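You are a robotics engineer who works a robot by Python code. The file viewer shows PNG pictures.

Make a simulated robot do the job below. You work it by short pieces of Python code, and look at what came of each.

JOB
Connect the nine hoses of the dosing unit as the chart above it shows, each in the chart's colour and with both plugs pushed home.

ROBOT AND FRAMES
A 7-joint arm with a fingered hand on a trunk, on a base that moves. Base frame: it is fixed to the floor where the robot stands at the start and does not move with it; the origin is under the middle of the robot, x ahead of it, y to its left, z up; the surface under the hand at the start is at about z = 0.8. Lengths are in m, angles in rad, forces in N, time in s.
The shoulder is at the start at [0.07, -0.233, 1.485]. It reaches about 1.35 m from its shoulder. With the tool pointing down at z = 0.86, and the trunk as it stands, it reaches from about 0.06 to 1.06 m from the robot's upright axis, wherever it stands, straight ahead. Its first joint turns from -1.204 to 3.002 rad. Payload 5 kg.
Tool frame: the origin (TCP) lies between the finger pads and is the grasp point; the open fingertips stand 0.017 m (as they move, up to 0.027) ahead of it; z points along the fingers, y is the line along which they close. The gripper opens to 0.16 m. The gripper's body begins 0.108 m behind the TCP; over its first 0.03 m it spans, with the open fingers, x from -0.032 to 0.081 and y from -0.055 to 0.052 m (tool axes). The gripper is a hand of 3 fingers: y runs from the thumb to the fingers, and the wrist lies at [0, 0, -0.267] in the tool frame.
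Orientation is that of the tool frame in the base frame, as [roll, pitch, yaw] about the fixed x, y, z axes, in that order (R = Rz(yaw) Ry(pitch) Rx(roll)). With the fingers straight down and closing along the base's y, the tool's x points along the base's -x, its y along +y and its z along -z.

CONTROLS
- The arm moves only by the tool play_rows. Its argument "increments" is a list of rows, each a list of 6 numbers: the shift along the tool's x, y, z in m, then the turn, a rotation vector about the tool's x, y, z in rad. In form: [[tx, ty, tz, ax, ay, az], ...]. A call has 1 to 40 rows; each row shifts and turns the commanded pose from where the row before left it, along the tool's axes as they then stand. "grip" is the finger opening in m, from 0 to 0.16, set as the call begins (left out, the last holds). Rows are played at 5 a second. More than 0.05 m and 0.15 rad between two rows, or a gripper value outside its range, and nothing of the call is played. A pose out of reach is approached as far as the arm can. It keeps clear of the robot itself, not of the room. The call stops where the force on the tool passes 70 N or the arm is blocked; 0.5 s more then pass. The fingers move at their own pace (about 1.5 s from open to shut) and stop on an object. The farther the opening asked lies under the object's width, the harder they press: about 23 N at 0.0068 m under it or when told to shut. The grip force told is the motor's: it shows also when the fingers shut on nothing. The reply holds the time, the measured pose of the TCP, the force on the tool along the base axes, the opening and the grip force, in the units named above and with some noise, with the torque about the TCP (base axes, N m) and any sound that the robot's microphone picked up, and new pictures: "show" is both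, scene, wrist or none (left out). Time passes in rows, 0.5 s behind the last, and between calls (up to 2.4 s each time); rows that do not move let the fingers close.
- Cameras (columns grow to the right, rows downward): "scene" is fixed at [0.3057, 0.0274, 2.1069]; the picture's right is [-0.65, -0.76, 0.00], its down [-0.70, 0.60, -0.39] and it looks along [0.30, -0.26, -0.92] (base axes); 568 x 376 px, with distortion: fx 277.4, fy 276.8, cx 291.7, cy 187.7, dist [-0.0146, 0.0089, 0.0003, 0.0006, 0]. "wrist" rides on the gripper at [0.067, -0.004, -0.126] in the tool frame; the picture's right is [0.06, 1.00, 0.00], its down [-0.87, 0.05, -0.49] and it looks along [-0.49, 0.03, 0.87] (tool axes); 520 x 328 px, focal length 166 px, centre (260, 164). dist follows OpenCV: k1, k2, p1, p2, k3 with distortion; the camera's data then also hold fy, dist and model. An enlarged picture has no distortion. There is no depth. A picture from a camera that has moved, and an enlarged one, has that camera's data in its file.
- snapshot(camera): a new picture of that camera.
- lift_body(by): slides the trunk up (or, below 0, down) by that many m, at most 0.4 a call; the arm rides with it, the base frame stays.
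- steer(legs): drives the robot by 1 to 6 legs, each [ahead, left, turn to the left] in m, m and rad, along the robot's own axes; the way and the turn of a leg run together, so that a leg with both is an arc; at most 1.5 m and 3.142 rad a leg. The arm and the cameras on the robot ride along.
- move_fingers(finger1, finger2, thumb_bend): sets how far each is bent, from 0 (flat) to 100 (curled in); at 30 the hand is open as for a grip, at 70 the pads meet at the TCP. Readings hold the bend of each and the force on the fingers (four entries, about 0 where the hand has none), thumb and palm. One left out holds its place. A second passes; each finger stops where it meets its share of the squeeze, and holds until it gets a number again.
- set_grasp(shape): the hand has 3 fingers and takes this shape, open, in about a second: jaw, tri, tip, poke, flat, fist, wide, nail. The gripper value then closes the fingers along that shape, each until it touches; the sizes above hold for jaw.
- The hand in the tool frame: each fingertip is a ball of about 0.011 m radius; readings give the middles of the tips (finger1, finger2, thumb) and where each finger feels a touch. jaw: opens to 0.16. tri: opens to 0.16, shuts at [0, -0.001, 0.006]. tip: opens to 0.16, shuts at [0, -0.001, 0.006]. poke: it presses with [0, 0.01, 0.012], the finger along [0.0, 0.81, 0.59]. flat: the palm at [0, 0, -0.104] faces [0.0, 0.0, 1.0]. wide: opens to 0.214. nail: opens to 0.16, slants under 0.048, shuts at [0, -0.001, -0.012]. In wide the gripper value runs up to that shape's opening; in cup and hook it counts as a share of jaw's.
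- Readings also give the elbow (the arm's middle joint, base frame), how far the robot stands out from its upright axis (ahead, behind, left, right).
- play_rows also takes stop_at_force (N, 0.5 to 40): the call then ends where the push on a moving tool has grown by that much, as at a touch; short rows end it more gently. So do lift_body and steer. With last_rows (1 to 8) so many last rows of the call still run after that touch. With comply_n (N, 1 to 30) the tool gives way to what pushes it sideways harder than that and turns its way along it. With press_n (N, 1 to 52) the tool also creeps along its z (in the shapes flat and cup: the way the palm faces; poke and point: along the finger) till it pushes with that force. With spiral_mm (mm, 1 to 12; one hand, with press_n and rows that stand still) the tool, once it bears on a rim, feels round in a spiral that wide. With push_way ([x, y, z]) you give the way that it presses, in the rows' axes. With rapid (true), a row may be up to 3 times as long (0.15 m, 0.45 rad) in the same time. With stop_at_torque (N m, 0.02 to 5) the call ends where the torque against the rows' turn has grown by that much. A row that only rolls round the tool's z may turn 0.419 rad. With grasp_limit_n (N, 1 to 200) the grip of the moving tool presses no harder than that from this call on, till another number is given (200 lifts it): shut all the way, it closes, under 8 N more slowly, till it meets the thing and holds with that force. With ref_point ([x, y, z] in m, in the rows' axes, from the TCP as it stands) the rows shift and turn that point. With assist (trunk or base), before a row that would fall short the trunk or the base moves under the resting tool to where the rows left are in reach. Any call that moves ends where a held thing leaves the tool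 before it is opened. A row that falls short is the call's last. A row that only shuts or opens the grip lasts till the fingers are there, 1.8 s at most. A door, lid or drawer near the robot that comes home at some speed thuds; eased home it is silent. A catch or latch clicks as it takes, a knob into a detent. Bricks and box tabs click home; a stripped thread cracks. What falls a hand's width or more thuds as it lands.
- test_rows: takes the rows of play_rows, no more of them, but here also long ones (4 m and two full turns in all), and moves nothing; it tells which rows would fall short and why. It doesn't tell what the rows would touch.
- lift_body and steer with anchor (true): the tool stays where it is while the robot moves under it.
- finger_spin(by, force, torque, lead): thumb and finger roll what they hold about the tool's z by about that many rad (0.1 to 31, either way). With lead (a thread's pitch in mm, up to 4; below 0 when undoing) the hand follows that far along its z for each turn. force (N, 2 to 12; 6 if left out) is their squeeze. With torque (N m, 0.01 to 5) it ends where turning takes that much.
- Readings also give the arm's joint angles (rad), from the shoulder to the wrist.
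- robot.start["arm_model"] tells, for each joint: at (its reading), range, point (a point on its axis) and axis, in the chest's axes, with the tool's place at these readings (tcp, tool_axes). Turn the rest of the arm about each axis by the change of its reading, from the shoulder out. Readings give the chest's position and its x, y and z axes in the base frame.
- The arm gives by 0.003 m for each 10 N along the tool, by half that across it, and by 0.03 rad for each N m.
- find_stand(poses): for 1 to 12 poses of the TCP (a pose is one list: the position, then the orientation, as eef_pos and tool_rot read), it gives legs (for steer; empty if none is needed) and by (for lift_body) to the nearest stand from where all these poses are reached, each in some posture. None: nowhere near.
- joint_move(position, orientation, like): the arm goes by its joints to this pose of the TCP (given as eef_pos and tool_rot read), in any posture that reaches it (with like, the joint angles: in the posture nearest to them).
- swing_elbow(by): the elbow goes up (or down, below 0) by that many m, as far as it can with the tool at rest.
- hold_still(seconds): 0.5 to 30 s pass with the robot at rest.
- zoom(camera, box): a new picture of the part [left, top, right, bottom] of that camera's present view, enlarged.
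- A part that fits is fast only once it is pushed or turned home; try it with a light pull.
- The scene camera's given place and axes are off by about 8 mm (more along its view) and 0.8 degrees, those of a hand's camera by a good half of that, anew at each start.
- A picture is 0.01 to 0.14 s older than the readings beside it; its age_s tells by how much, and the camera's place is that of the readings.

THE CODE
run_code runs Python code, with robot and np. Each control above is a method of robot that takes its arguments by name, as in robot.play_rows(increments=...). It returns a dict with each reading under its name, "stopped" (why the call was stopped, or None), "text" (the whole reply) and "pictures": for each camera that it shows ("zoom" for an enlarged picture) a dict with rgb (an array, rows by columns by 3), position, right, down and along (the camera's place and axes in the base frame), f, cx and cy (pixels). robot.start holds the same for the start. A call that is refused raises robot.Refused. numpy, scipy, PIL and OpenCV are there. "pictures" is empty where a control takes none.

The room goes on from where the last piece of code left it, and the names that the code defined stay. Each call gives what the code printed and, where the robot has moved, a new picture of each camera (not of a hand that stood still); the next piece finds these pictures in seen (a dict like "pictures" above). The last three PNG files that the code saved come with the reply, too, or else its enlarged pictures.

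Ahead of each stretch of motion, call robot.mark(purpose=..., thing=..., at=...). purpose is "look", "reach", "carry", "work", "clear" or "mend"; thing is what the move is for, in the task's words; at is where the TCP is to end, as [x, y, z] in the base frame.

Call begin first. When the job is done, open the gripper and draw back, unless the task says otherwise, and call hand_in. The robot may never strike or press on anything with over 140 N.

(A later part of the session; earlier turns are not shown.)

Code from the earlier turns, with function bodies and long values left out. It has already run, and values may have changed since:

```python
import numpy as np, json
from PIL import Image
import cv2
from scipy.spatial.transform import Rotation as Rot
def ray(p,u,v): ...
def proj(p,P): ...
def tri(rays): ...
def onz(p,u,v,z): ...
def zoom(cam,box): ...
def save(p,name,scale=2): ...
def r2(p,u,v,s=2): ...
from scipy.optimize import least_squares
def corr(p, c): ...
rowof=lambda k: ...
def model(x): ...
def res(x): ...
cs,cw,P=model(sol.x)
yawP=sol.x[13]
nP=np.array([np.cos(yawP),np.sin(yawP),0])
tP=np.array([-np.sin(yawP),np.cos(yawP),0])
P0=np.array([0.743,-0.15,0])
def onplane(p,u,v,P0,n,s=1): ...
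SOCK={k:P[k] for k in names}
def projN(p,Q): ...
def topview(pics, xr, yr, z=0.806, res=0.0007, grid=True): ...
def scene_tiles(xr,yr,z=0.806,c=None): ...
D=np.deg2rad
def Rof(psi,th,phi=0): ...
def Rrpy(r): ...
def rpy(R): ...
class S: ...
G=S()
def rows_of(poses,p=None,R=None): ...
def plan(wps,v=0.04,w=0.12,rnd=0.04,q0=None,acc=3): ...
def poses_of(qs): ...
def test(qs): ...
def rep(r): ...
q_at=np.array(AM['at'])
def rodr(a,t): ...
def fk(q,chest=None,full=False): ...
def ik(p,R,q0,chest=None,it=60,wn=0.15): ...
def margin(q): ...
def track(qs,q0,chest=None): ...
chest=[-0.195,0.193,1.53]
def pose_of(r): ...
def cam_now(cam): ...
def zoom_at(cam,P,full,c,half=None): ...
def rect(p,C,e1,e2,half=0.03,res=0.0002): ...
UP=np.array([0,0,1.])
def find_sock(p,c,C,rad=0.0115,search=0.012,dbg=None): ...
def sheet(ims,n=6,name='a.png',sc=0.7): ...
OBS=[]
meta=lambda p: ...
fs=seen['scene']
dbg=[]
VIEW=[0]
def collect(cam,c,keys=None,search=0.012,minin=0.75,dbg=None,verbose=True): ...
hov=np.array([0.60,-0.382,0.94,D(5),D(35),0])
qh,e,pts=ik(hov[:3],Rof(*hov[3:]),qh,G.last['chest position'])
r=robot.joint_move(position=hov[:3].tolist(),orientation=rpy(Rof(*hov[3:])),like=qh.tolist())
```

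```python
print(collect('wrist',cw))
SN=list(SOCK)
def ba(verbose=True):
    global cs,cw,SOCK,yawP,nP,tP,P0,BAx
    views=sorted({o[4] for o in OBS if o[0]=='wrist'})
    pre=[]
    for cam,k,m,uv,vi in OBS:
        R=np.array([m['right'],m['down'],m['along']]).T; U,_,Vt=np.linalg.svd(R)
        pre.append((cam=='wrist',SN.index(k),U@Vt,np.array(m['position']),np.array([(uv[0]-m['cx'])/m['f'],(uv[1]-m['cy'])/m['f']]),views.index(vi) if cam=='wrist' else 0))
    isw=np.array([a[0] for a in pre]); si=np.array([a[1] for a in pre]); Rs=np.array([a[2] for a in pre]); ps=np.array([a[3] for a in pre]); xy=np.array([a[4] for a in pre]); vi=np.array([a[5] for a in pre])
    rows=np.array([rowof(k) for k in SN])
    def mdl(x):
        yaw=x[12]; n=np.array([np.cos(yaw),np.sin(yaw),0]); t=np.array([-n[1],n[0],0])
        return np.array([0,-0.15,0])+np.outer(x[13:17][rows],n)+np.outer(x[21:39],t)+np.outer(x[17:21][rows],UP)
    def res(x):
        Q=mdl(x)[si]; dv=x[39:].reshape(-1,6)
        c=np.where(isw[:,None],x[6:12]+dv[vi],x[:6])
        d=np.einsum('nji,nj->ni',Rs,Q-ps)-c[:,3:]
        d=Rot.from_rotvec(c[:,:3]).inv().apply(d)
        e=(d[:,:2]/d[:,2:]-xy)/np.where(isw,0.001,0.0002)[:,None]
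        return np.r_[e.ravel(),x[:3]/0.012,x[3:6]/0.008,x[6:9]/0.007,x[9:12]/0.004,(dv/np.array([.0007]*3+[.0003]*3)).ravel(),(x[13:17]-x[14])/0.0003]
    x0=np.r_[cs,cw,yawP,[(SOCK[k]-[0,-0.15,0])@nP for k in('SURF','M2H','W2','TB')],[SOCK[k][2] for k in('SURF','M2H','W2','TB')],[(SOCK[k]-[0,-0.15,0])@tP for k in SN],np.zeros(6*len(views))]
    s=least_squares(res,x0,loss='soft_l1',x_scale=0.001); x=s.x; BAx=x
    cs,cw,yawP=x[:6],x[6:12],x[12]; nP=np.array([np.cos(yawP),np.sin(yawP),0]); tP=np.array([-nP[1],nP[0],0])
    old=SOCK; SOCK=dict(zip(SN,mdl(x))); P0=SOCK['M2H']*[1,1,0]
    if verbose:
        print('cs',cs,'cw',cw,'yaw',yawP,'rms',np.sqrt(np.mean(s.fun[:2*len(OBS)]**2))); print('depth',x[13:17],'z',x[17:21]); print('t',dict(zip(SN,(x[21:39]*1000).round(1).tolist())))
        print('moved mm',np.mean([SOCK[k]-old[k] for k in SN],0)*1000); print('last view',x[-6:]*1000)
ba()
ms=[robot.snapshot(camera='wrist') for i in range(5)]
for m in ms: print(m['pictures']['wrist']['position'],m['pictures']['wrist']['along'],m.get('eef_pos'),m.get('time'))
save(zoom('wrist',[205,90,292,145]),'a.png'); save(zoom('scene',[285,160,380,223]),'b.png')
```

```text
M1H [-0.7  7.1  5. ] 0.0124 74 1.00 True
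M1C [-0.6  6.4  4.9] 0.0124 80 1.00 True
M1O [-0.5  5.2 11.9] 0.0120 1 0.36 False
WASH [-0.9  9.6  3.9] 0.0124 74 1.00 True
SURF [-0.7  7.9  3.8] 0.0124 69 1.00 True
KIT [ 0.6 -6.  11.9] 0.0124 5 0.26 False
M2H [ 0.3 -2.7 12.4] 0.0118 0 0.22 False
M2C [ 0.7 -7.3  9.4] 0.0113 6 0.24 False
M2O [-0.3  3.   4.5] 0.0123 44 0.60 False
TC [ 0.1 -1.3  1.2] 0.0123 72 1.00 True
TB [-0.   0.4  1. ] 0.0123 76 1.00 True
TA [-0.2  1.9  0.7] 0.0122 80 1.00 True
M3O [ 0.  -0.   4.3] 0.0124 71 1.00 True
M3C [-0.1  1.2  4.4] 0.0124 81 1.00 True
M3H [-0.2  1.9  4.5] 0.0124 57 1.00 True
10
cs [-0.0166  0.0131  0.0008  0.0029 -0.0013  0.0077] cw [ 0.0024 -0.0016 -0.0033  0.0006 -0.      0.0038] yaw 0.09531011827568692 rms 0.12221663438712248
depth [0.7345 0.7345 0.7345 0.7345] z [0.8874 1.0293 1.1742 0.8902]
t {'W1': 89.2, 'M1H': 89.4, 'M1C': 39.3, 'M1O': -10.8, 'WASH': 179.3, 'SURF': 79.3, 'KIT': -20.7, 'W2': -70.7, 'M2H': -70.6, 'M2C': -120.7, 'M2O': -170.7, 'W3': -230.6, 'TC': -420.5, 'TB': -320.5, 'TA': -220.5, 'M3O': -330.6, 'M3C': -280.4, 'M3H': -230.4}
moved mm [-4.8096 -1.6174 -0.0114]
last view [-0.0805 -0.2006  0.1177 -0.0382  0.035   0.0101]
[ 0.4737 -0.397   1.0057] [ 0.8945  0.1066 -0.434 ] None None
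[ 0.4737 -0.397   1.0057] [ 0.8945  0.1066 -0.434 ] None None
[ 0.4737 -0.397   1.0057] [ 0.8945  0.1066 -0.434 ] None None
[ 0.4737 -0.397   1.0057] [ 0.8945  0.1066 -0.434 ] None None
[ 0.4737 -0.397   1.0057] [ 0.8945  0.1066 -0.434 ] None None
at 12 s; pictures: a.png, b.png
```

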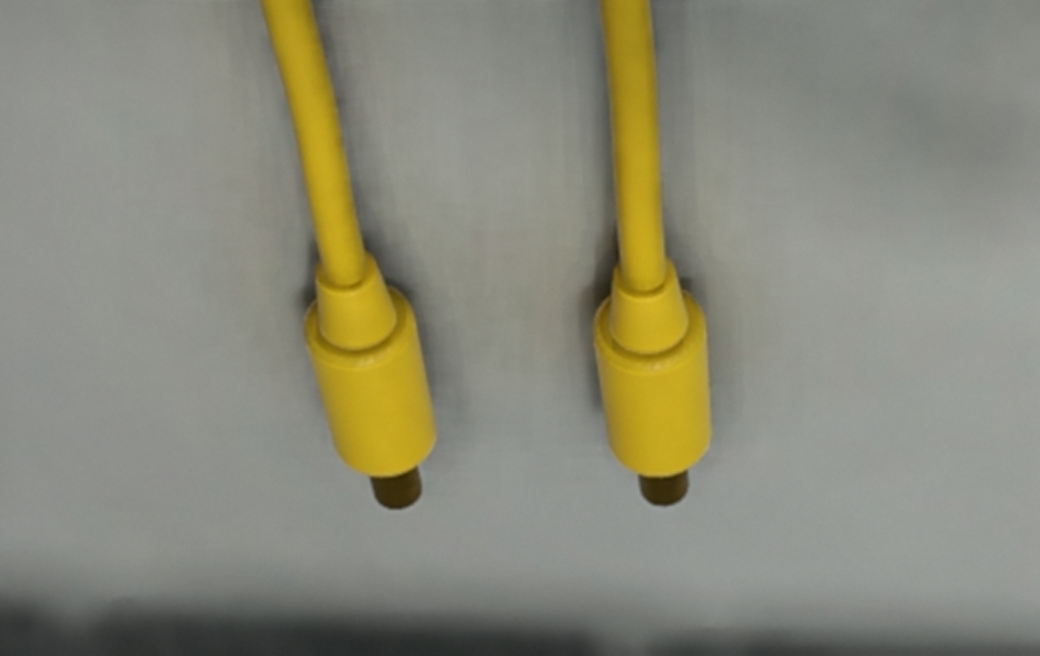

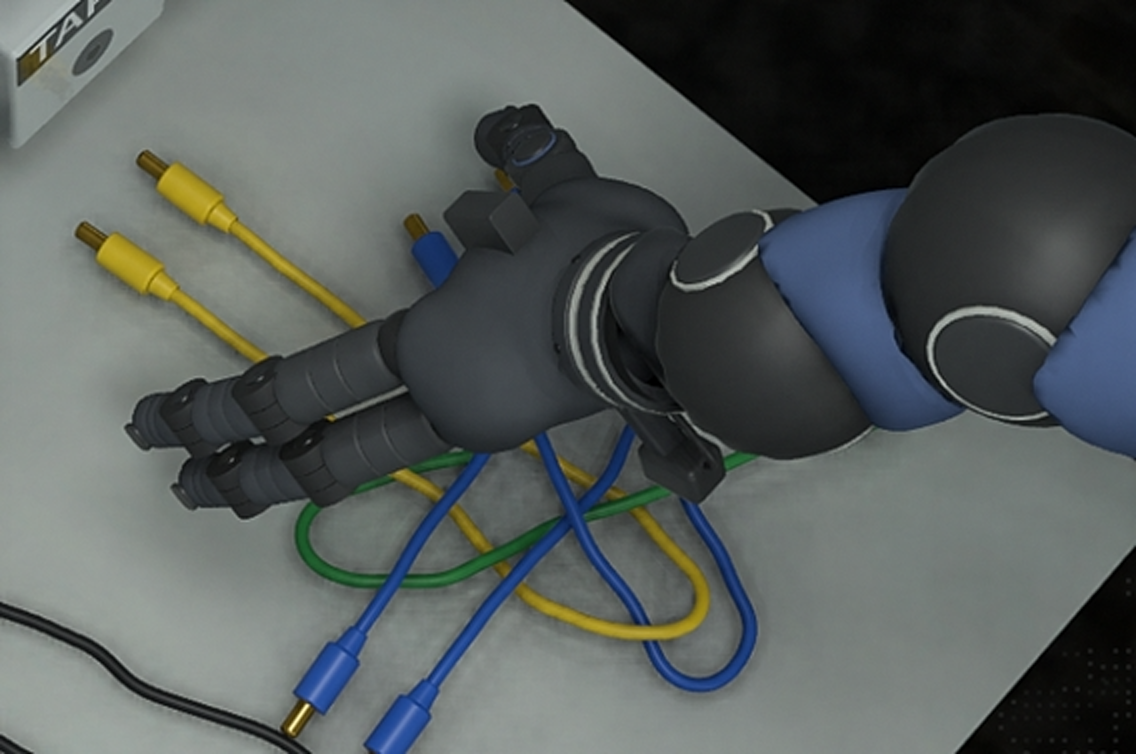

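```python
DIM=dict(rp=0.0035,lp=0.014,rb=0.0078,lb=0.024,rc1=0.0052,rc2=0.0038,lc=0.010)
def axis_of(psi,pit): return np.array([np.cos(psi)*np.cos(pit),np.sin(psi)*np.cos(pit),np.sin(pit)])
ANG=np.linspace(0,2*np.pi,48,endpoint=False)
def parts(x,dm):
    # x: body centre (3), heading, pitch -> list of point clouds (convex parts)
    a=axis_of(x[3],x[4]); e1=np.array([-np.sin(x[3]),np.cos(x[3]),0]); e2=np.cross(a,e1); ring=np.outer(np.cos(ANG),e1)+np.outer(np.sin(ANG),e2); c=x[:3]; h=dm['lb']/2
    f=lambda L:np.vstack([c+a*s+ring*r for s,r in L])
    return [f([(h,dm['rp']),(h+dm['lp']-.0008,dm['rp']),(h+dm['lp'],dm['rp']-.0008)]),f([(-h,dm['rb']-.0006),(-h+.0006,dm['rb']),(h-.0006,dm['rb']),(h,dm['rb']-.0006)]),f([(-h,dm['rc1']),(-h-dm['lc'],dm['rc2'])])]
def uvs(p,Q):
    u,v,_=projN(p,Q); return np.stack([u,v],-1)
def contour(p,x,dm,step=3):
    ps=parts(x,dm); U=[uvs(p,Q) for Q in ps]; H=[cv2.convexHull(u.astype(np.float32),returnPoints=False,clockwise=False)[:,0] for u in U]; out=[]
    hose=uvs(p,np.array([x[:3]-axis_of(x[3],x[4])*(dm['lb']/2+dm['lc']+s) for s in(-0.002,0.02)])); hw=p['f']*0.0036/np.linalg.norm(x[:3]-p['position'])
    for k,(u,h) in enumerate(zip(U,H)):
        cen=u[h].mean(0); acc=0
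        for i,j in zip(h,np.roll(h,-1)):
            d=u[j]-u[i]; L=np.linalg.norm(d)
            if L<1e-6: continue
            n=np.array([d[1],-d[0]])/L; n*=np.sign(n@(u[i]-cen))
            while acc<L:
                t=acc/L; m=u[i]+d*t; acc+=step
                if any(cv2.pointPolygonTest(U[o][H[o]].astype(np.float32),(float(m[0]),float(m[1])),True)>-1.0 for o in range(3) if o!=k): continue
                hd=hose[1]-hose[0]; tt=np.clip((m-hose[0])@hd/(hd@hd),0,1)
                if np.linalg.norm(m-hose[0]-tt*hd)<hw: continue
                out.append((k,i,j,t,n[0],n[1]))
            acc-=L
    return np.array(out)
def cpts(p,x,dm,C):
    ps=parts(x,dm); off=np.r_[0,np.cumsum([len(a) for a in ps])]; U=uvs(p,np.vstack(ps)); k=C[:,0].astype(int)
    return U[off[k]+C[:,1].astype(int)]*(1-C[:,3:4])+U[off[k]+C[:,2].astype(int)]*C[:,3:4]
def edges(lab,m,n,rng_):
    s=np.arange(-rng_,rng_+.01,0.5); X=(m[:,0:1]+n[:,0:1]*s).astype(np.float32); Y=(m[:,1:2]+n[:,1:2]*s).astype(np.float32)
    pr=cv2.remap(lab,X,Y,cv2.INTER_LINEAR,borderMode=cv2.BORDER_REPLICATE); g=np.linalg.norm(np.gradient(pr,axis=1),axis=2)
    gw=g*np.exp(-0.5*(s/rng_)**2); e=gw.argmax(1); ii=np.arange(len(e)); e1=np.clip(e,1,len(s)-2)
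    a,b,c=g[ii,e1-1],g[ii,e1],g[ii,e1+1]; sub=np.clip(0.5*(a-c)/(a-2*b+c-1e-9),-1,1)
    return m+n*(s[e1]+sub*.5)[:,None], np.clip(g[ii,e]/3,0,1)*((e>0)&(e<len(s)-1))
def fit_plug(pics,x0,sig,dm=None,freedim=False,rngs=(10,6,4,3,2.5),mask=None,extra=None):
    dm=dict(dm or DIM); x0=np.array(x0,float); x=x0.copy(); keys=list(dm)
    labs=[cv2.GaussianBlur(cv2.cvtColor(p['rgb'],cv2.COLOR_RGB2LAB).astype(np.float32),(0,0),0.8) for p in pics]
    for rg in rngs:
        data=[]
        for ip,(p,lab) in enumerate(zip(pics,labs)):
            sc=p['f']*0.001/np.linalg.norm(x[:3]-p['position'])
            C=contour(p,x,dm,step=max(1.5,sc*0.7)); m=cpts(p,x,dm,C); tg,w=edges(lab,m,C[:,4:6],max(2.5,rg*max(1,sc/2.5)))
            if mask is not None: w=w*mask(ip,p,m,C)
            data.append((p,C,tg,w/max(1,sc/3)))
        def res(y):
            d=dict(zip(keys,y[5:])) if freedim else dm
            r=[((cpts(p,y[:5],d,C)-tg)*C[:,4:6]).sum(1)*w for p,C,tg,w in data]
            return np.r_[np.concatenate(r),(y[:5]-x0)/sig,(extra(y[:5]) if extra else [])]
        y0=np.r_[x,[dm[k] for k in keys]] if freedim else x
        s=least_squares(res,y0,loss='cauchy',f_scale=max(0.5,rg/5),x_scale=np.r_[[.001]*3,.03,.03,[.001]*(len(y0)-5)]); x=s.x[:5]
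        if freedim: dm=dict(zip(keys,s.x[5:]))
    return x,dm,np.median(np.abs(s.fun[:-5]))
def overlay(p,xs,dm=None,scale=2,crop=None,marks=()):
    im=cv2.resize(p['rgb'],None,fx=scale,fy=scale,interpolation=cv2.INTER_CUBIC)
    for x in xs:
        C=contour(p,x,dm or DIM,step=2.5)
        for m in cpts(p,x,dm or DIM,C): cv2.circle(im,(int(round((m[0]+.5)*scale-.5)),int(round((m[1]+.5)*scale-.5))),1,(255,0,255),-1)
    for Q in marks:
        m=proj(p,Q); cv2.drawMarker(im,(int(round((m[0]+.5)*scale-.5)),int(round((m[1]+.5)*scale-.5))),(0,255,255),cv2.MARKER_CROSS,10,1)
    return im
def put(im,name): Image.fromarray(im).save(name)
def from_clicks(p,tip,tail,z=0.808,s=2):
    a=onplane(p,*tip,np.array([0,0,z]),UP,s); b=onplane(p,*tail,np.array([0,0,z]),UP,s); d=a-b
    return np.r_[(a+b)/2-d/np.linalg.norm(d)*0.002,np.arctan2(d[1],d[0]),0]
pw=corr(zoom('wrist',[205,90,292,145]),cw); ps_=corr(zoom('scene',[285,160,380,223]),cs)
XS=[]
for tip,tail in [((80,228),(176,295)),((141,157),(234,228))]:
    x0=from_clicks(ps_,tip,tail); x,dm,e=fit_plug([pw,ps_],x0,np.array([.01,.01,.01,.2,.2]))
    x,dm,e=fit_plug([pw,ps_],x,np.array([.01,.01,.01,.2,.2]),freedim=True,rngs=(4,3,2.5,2.5)); print(x0,x,{k:round(v*1000,2) for k,v in dm.items()},e); XS.append(x)
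put(overlay(pw,XS,dm),'a.png'); put(overlay(ps_,XS,dm),'b.png')
```

```text
[ 0.7056 -0.3739  0.808   0.2041  0.    ] [ 0.7061 -0.3726  0.8102  0.1926 -0.0271] {'rp': np.float64(3.86), 'lp': np.float64(13.93), 'rb': np.float64(7.93), 'lb': np.float64(25.42), 'rc1': np.float64(4.81), 'rc2': np.float64(4.46), 'lc': np.float64(9.39)} 0.25457264365117876
[ 0.7131 -0.4146  0.808   0.153   0.    ] [ 0.7145 -0.4141  0.8092  0.1653  0.0198] {'rp': np.float64(3.87), 'lp': np.float64(13.6), 'rb': np.float64(7.86), 'lb': np.float64(25.99), 'rc1': np.float64(4.72), 'rc2': np.float64(4.42), 'lc': np.float64(8.98)} 0.24532911741635446
at 12 s; pictures: a.png, b.png
```

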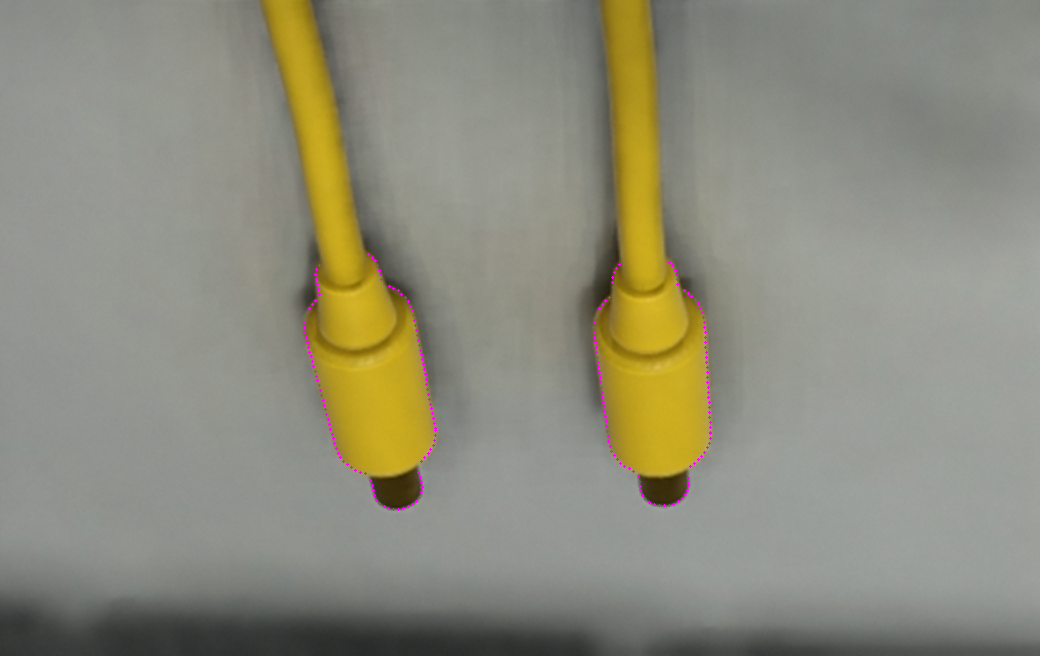

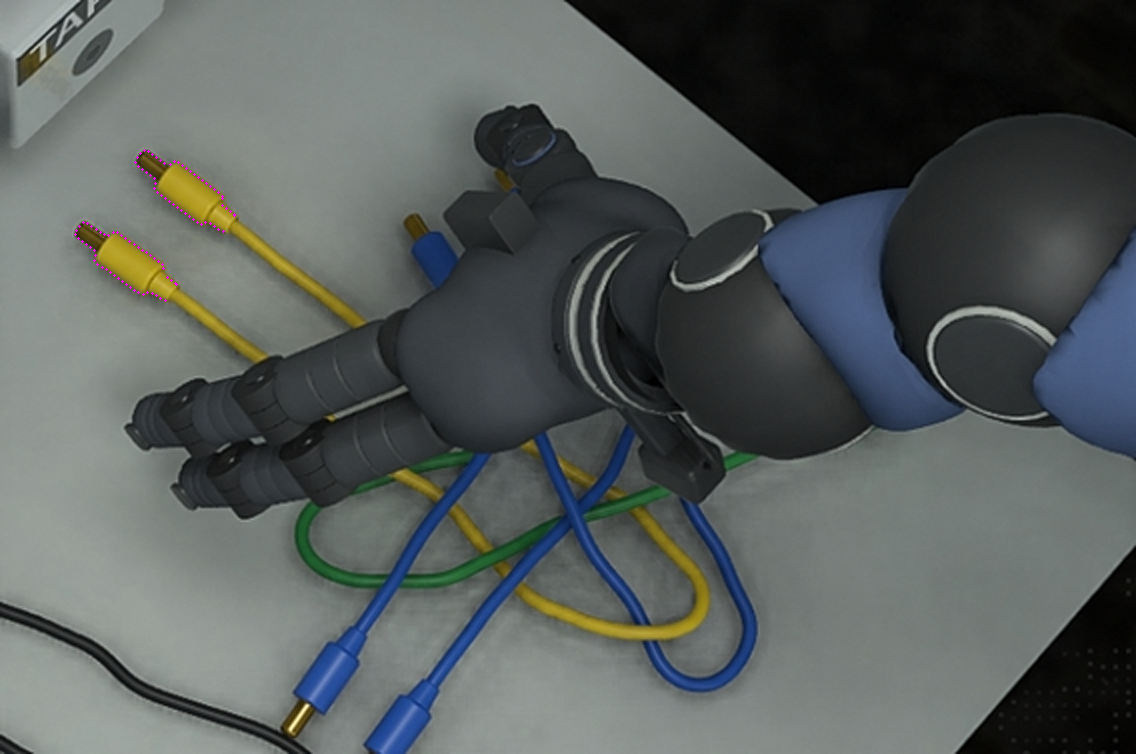

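```python
DIM=dict(rp=0.0039,lp=0.014,rb=0.0079,lb=0.0256,rc1=0.0055,rc2=0.0043,lc=0.0093)
def play(qs,grip=None,**kw):
    r=None
    for i in range(0,len(qs),40):
        ch=qs[i:i+40]; a=dict(kw)
        if grip is not None and i==0: a['grip']=float(grip)
        r=robot.play_rows(increments=rows_of(poses_of(ch)),**a); G.last=r
        if r['stopped']:
            G.p,G.R=pose_of(r); G.q=q_of(G.p,G.R,ch[-1][3]); break
        G.q=np.array(ch[-1]); G.p=G.q[:3].copy(); G.R=Rof(*G.q[3:])
    rep(r); p,R=pose_of(r); print('   off mm',((p-G.p)*1000).round(1),'rot mrad',(Rot.from_matrix(R@G.R.T).as_rotvec()*1000).round(1))
    return r
def q_of(p,R,psi0=0,th0=0.6):
    s=least_squares(lambda a:Rot.from_matrix(Rof(*a).T@R).as_rotvec(),[psi0,th0,0]); return np.r_[p,s.x]
def go(wps,grip=None,v=0.04,w=0.12,rnd=0.04,acc=3,check=True,**kw):
    qs=plan(wps,v=v,w=w,rnd=rnd,acc=acc)
    if check:
        t=robot.test_rows(increments=rows_of(poses_of(qs[:40])))['text']
        if 'fall short' in t and 'would fall short' in t: print('NOT PLAYED',t); return None
    return play(qs,grip,**kw)
Y1=XS[0]; TH=D(35)
pre=np.r_[Y1[:3]-Rof(Y1[3],TH)[:,2]*0.05,Y1[3],TH,0]
print(robot.test_rows(increments=rows_of(poses_of(plan([pre]))))['text'])
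robot.mark(purpose='reach',thing='yellow hose plug',at=Y1[:3].tolist())
r=go([pre],grip=0.024,v=0.02); print(r['text'])
save(zoom('scene',[270,150,365,213]),'a.png'); save(zoom('wrist',[170,70,350,220]),'b.png')
```

```text
every row is in reach
fingertips at the last pose, as now bent (base frame): [[0.652, -0.292, 0.838], [0.676, -0.287, 0.855], [0.698, -0.468, 0.847]]
t 13.6 pos [0.6779, -0.3776, 0.8527] F [-1.5, -0.6, -0.4] open 0.0419 ff 0.0 stop None j [0.745, 1.049, -1.133, 1.37, -0.552, -0.239, -0.202]
   off mm [-0.1  0.5  1.5] rot mrad [ 0.7 -1.  -4.7]
time: 13.6
eef_pos: [0.6779, -0.3776, 0.8527]
tool_rot: [3.141, 0.612, -2.954]
wrist_force: [-1.5, -0.6, -0.4]
moment: [-0.02, 0.05, 0.05]
opening: 0.0419
finger_force: 0.0
shape: tip
bend: [62.0, 62.0, 56.0]
finger forces: [0.0, 0.0, 0.1, 0.0, 0.0, 0.0]
fingertips: [[0.0147, 0.0262, 0.007], [-0.0148, 0.0266, 0.0072], [-0.0001, -0.0402, 0.0049]]
joint angles: [0.745, 1.049, -1.133, 1.37, -0.552, -0.239, -0.202]
elbow: [0.0852, -0.5087, 1.3117]
joints allow a turn about the tool's z of: [6.283, -3.316]
trunk travel left (down, up): [-0.92, 0.02]
robot x, y, heading: [-0.2045, 0.1974, -0.005]
stands out: [0.914, 0.28, 0.28, 0.799]
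chest position: [-0.1955, 0.1885, 1.5279]
chest axes: [[1.0, -0.0061, -0.0038], [0.0061, 1.0, 0.0058], [0.0037, -0.0058, 1.0]]
at 14 s; pictures: scene, wrist, a.png, b.png
```

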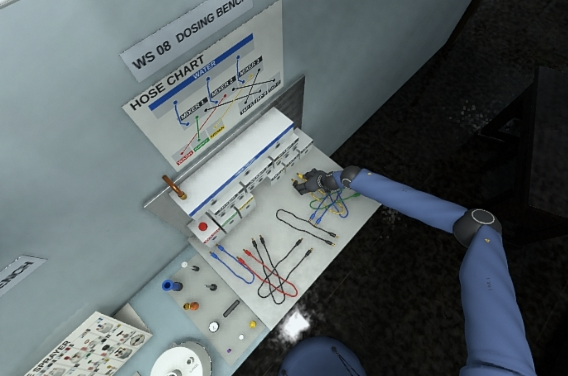

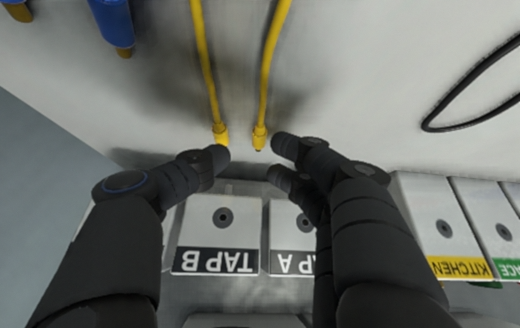

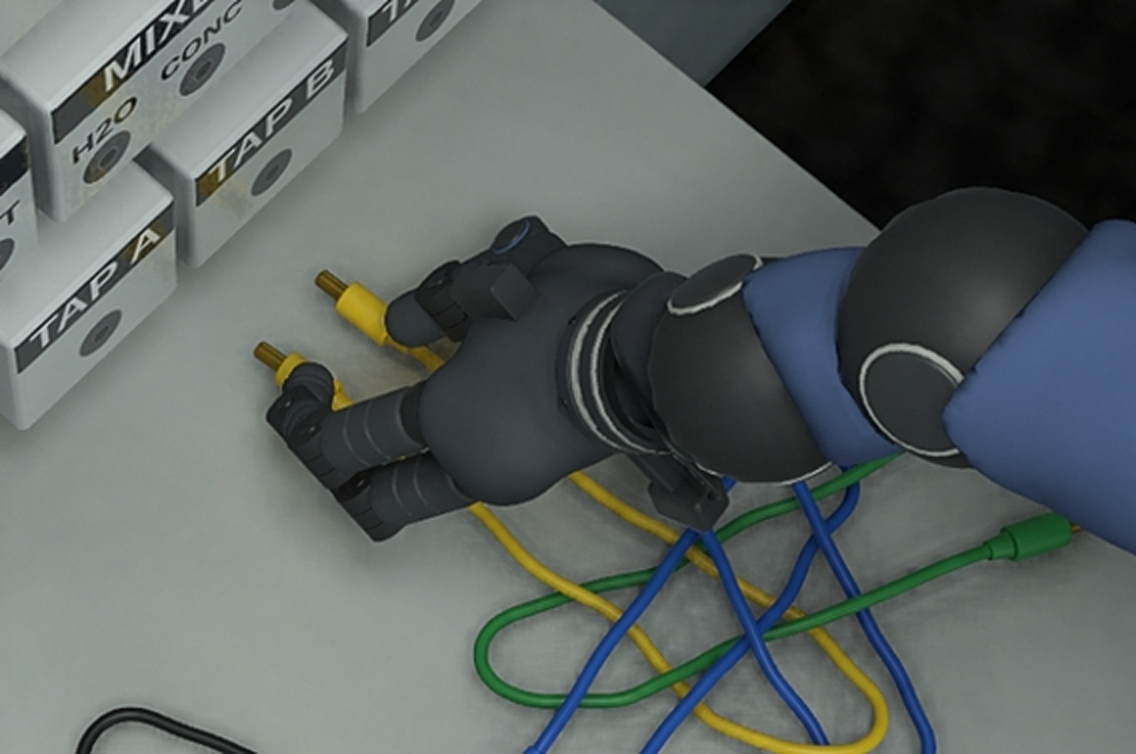

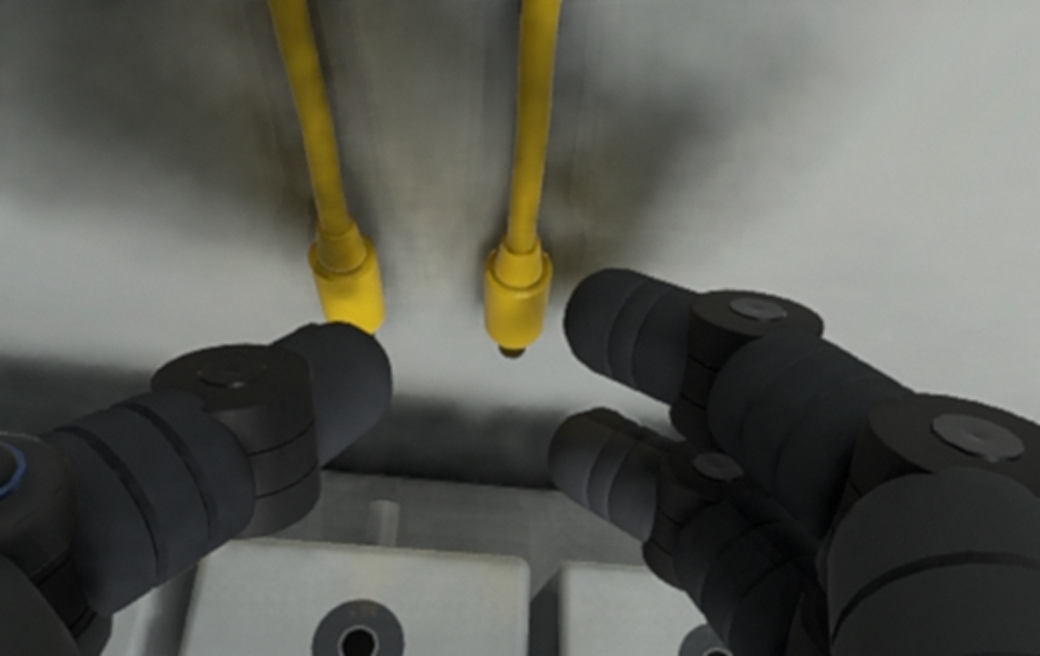

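```python
t=robot.test_rows(increments=[[0,0,0,0,0,0]]); print(t)
import re
def tips_now():
    t=robot.test_rows(increments=[[0,0,0,0,0,0]])['text']; return np.array(json.loads(re.search(r'\[\[.*\]\]',t).group(0)))
T=tips_now(); print((T-G.p)@G.R)
save(zoom('scene',[280,160,335,205]),'a.png'); save(zoom('wrist',[170,70,350,220]),'b.png')
```

```text
{'stopped': None, 'text': 'every row is in reach\nfingertips at the last pose, as now bent (base frame): [[0.665, -0.357, 0.837], [0.69, -0.352, 0.854], [0.686, -0.406, 0.847]]', 'every row is in reach': '', 'fingertips at the last pose, as now bent (base frame)': [[0.665, -0.357, 0.837], [0.69, -0.352, 0.854], [0.686, -0.406, 0.847]], 'pictures': {}}
[[ 0.0153  0.0232  0.0066]
 [-0.0154  0.0233  0.0073]
 [ 0.0003 -0.0289  0.0049]]
at 14 s; pictures: scene, wrist, a.png, b.png
```

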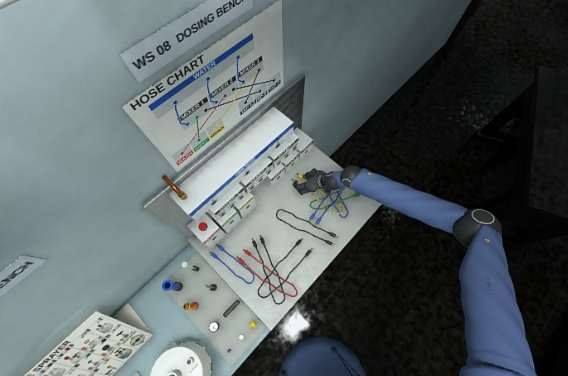

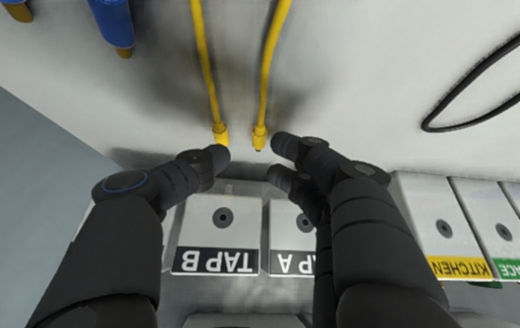

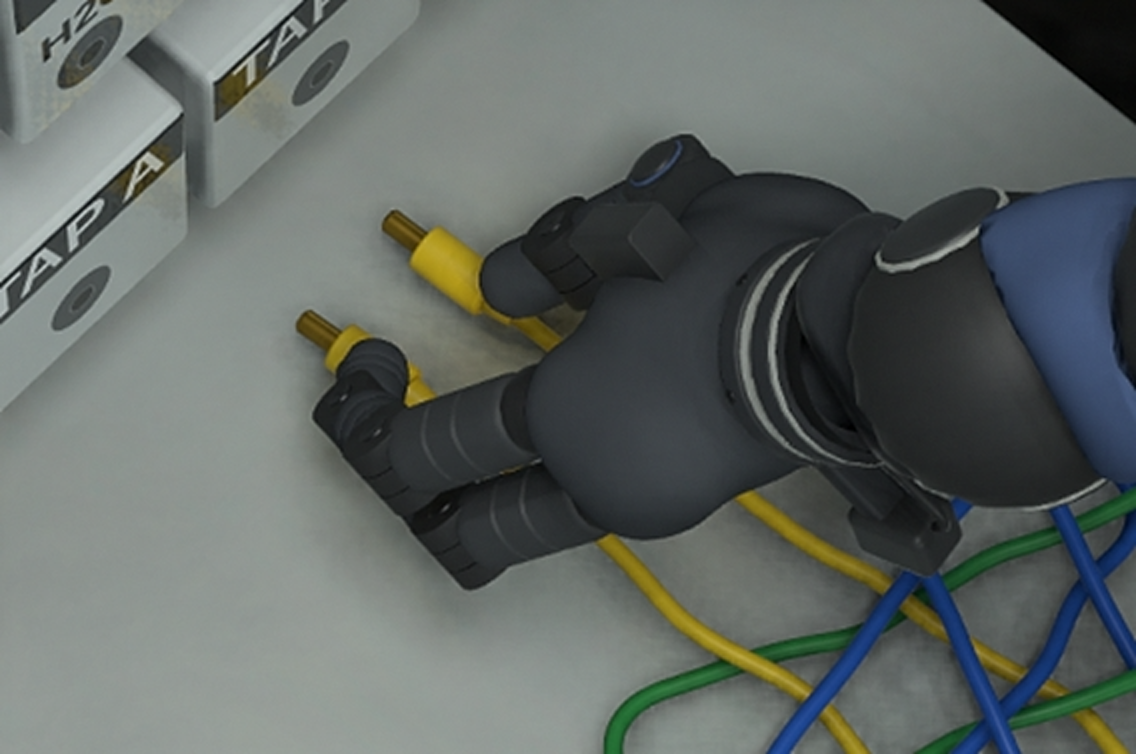

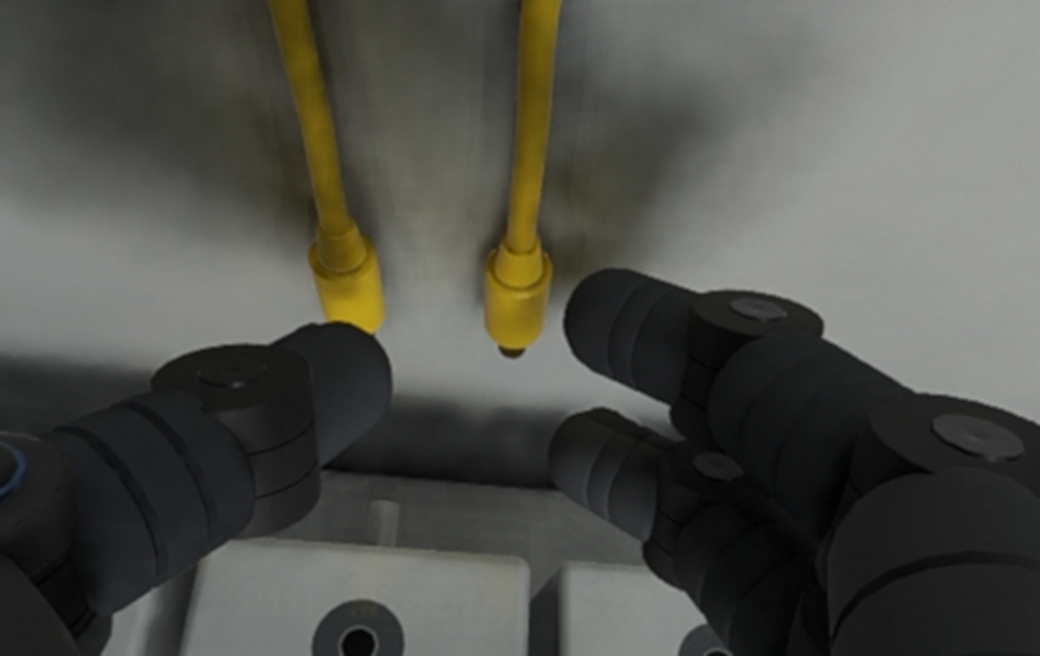

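```python
r=robot.move_fingers(finger1=64,finger2=100,thumb_bend=62); print(r['text']); G.last=r
print((tips_now()-G.p)@G.R)
save(zoom('scene',[280,160,335,205]),'a.png'); save(zoom('wrist',[170,70,350,220]),'b.png')
```

```text
time: 15.2
eef_pos: [0.6778, -0.3778, 0.8527]
tool_rot: [-3.141, 0.612, -2.954]
wrist_force: [-0.4, -0.3, -0.3]
mean force: [0.17, -0.22, -0.17]
moment: [0.02, -0.01, 0.0]
opening: 0.0377
finger_force: 0.0
shape: fingers
bend: [64.0, 85.0, 62.0]
finger forces: [0.1, 0.0, 0.1, 0.0, 0.0, 0.0]
fingertips: [[0.0151, 0.022, 0.0078], [-0.0146, -0.0206, -0.0167], [0.0, -0.0287, 0.005]]
joint angles: [0.745, 1.049, -1.133, 1.37, -0.552, -0.239, -0.202]
elbow: [0.0852, -0.5087, 1.3117]
trunk travel left (down, up): [-0.92, 0.02]
robot x, y, heading: [-0.2045, 0.1974, -0.005]
stands out: [0.911, 0.28, 0.28, 0.8]
chest position: [-0.1955, 0.1885, 1.5279]
chest axes: [[1.0, -0.0061, -0.0037], [0.0061, 1.0, 0.0059], [0.0037, -0.0059, 1.0]]
[[ 0.0146  0.022   0.0071]
 [-0.015  -0.0197 -0.0174]
 [ 0.0003 -0.0289  0.0049]]
at 15 s; pictures: scene, wrist, a.png, b.png
```

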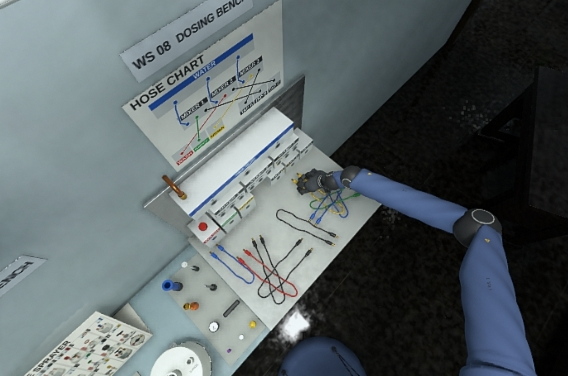

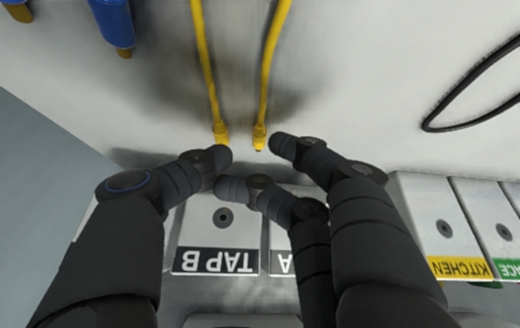

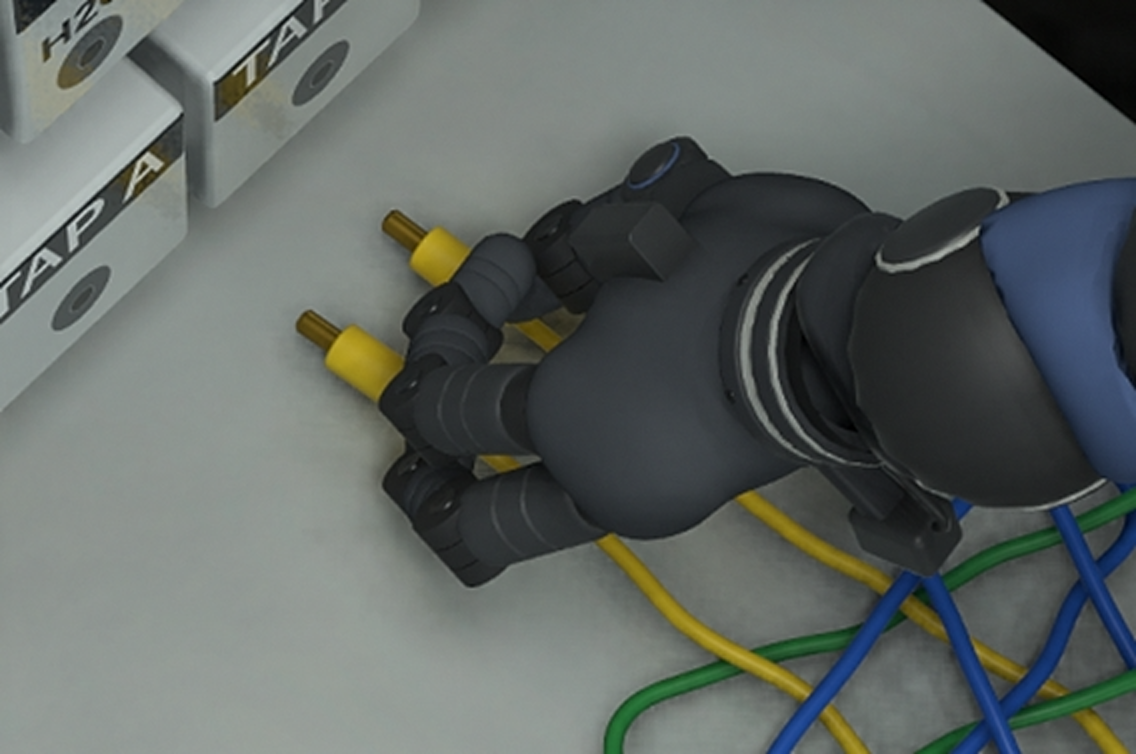

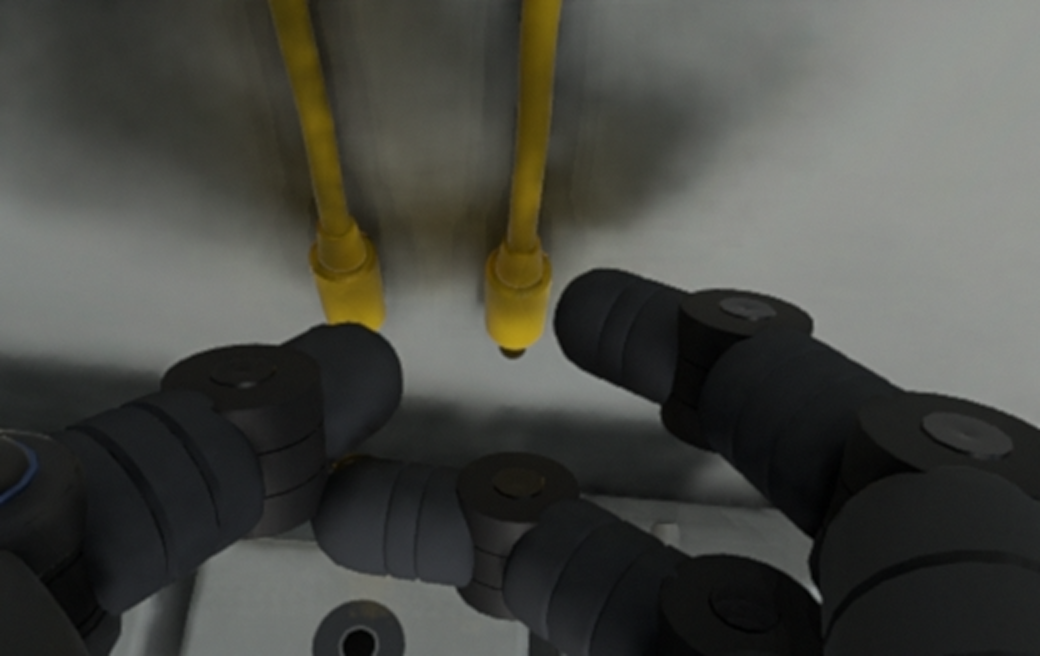

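```python
r=robot.move_fingers(finger2=100,thumb_bend=52); print(r['bend'],r['fingertips'],r['finger forces']); G.last=r
print((tips_now()-G.p)@G.R)
save(zoom('scene',[280,160,335,205]),'a.png'); save(zoom('wrist',[150,90,370,280]),'b.png')
```

```text
[64.0, 94.0, 40.0] [[0.0151, 0.022, 0.0078], [-0.0148, -0.0273, -0.0376], [-0.0001, -0.0438, 0.0028]] [0.0, 0.0, 0.0, 0.0, 0.1, 0.0]
[[ 0.0146  0.022   0.0071]
 [-0.0151 -0.0276 -0.038 ]
 [-0.0001 -0.044   0.0027]]
at 16 s; pictures: scene, wrist, a.png, b.png
```

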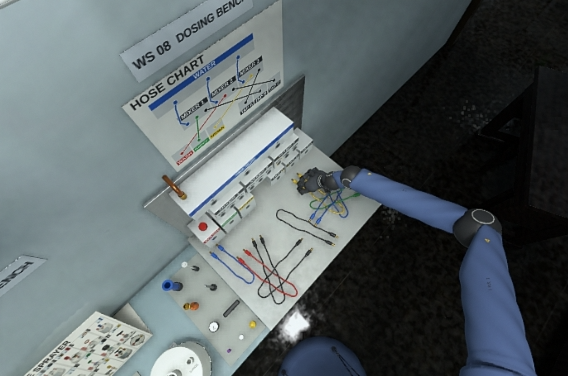

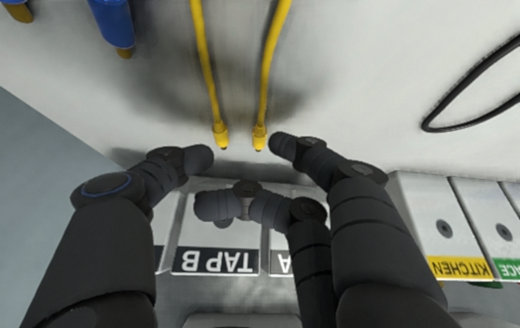

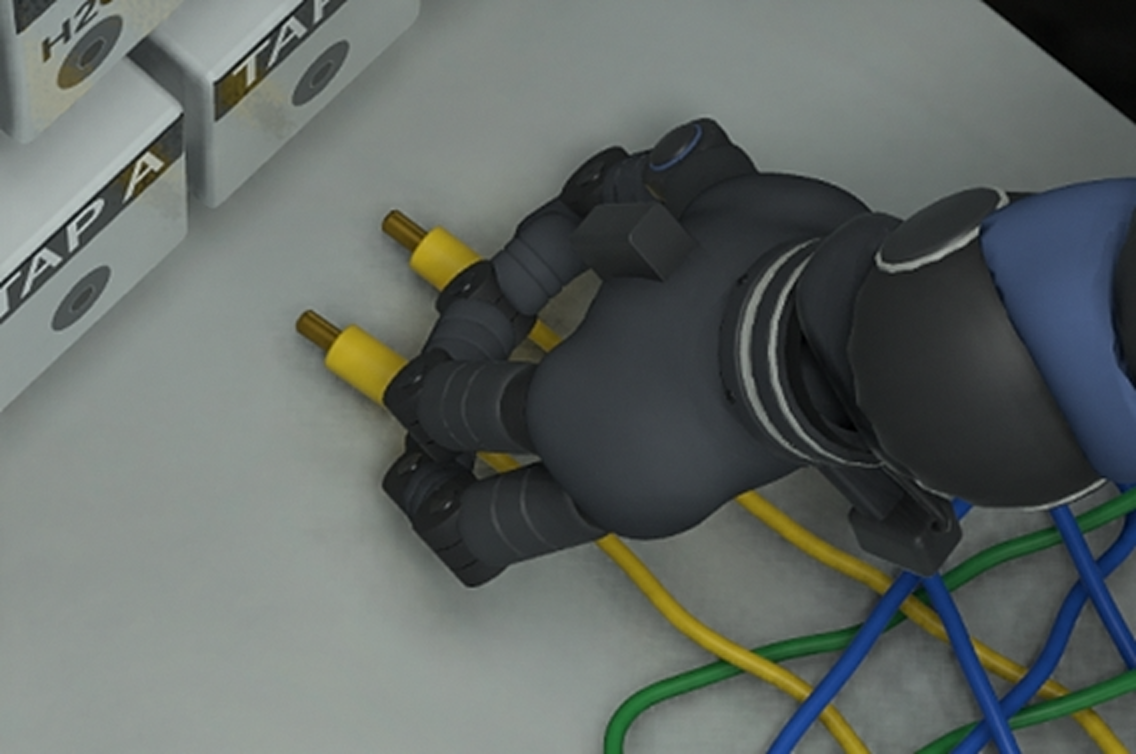

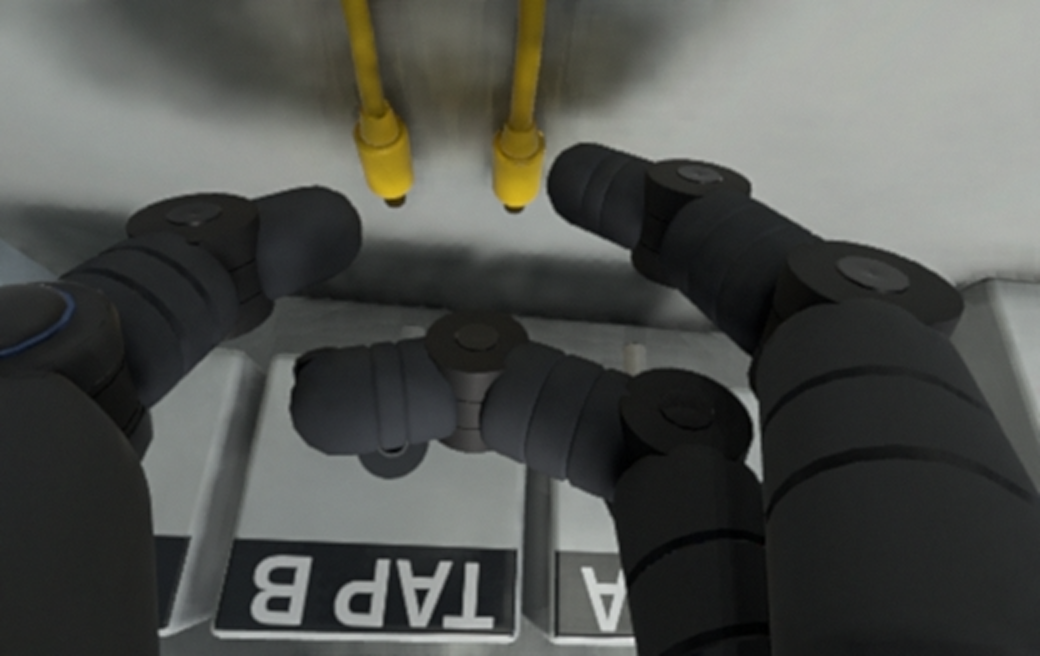

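```python
r=robot.move_fingers(finger2=100,thumb_bend=64); print(r['text']); G.last=r
print((tips_now()-G.p)@G.R)
save(zoom('scene',[280,160,335,205]),'a.png'); save(zoom('wrist',[150,90,370,280]),'b.png')
```

```text
time: 17.5
eef_pos: [0.6778, -0.3777, 0.8527]
tool_rot: [3.141, 0.612, -2.954]
wrist_force: [-0.5, -0.4, 0.2]
mean force: [0.12, -0.11, 0.01]
moment: [-0.01, -0.01, -0.01]
opening: 0.0255
finger_force: 0.1
shape: fingers
bend: [64.0, 100.0, 65.0]
finger forces: [0.0, 0.0, 0.1, 0.0, 0.0, 0.0]
fingertips: [[0.0151, 0.022, 0.0078], [-0.0147, -0.0251, -0.0538], [-0.0003, -0.014, -0.0038]]
joint angles: [0.745, 1.049, -1.133, 1.37, -0.552, -0.239, -0.202]
elbow: [0.0852, -0.5087, 1.3117]
trunk travel left (down, up): [-0.92, 0.02]
robot x, y, heading: [-0.2045, 0.1974, -0.005]
stands out: [0.903, 0.28, 0.28, 0.8]
chest position: [-0.1955, 0.1885, 1.5279]
chest axes: [[1.0, -0.006, -0.0037], [0.0061, 1.0, 0.0059], [0.0037, -0.0059, 1.0]]
[[ 0.0146  0.022   0.0071]
 [-0.0149 -0.0249 -0.0528]
 [ 0.0005 -0.0136 -0.0038]]
at 18 s; pictures: scene, wrist, a.png, b.png
```

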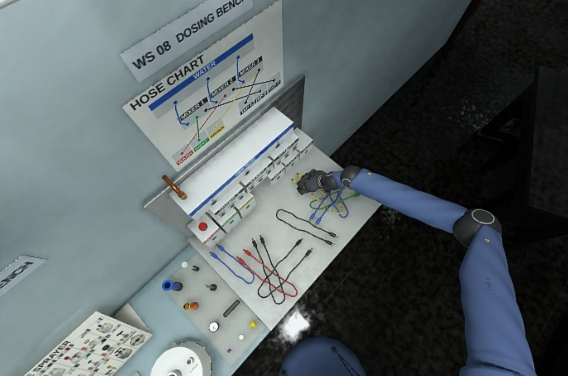

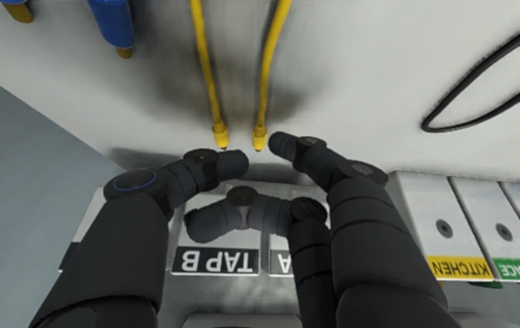

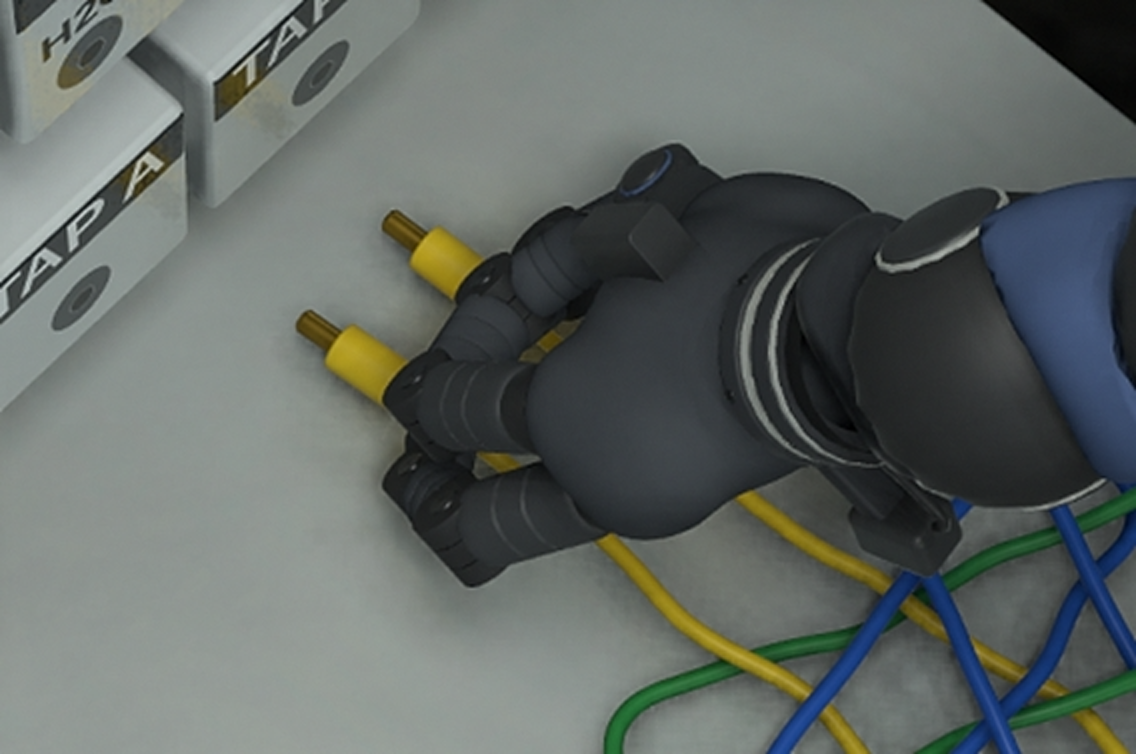

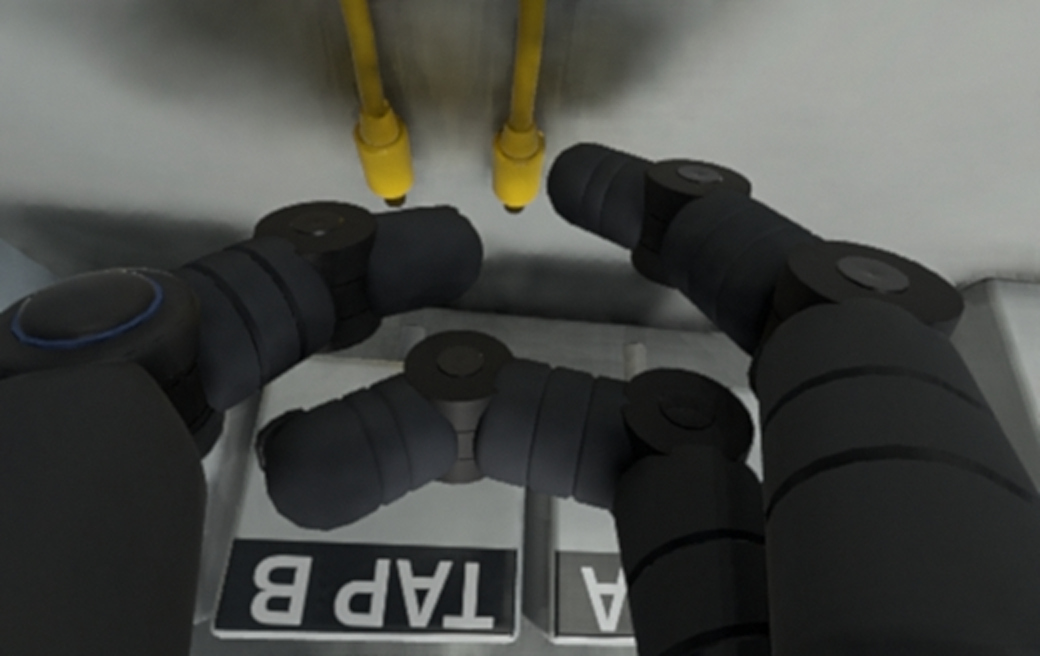

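```python
print((tips_now()-G.p)@G.R)
r=robot.hold_still(seconds=0.5); print(r['bend'],r['fingertips'],r['finger forces'],r['time']); G.last=r
save(zoom('wrist',[150,90,370,280]),'b.png')
```

```text
[[ 0.0146  0.022   0.0071]
 [-0.0149 -0.0249 -0.0528]
 [ 0.0005 -0.0136 -0.0038]]
[64.0, 100.0, 65.0] [[0.0151, 0.022, 0.0078], [-0.0147, -0.0251, -0.0538], [-0.0003, -0.014, -0.0038]] [0.0, 0.0, 0.0, 0.1, 0.0, 0.0] 18.0
at 18 s; pictures: scene, wrist, b.png
```

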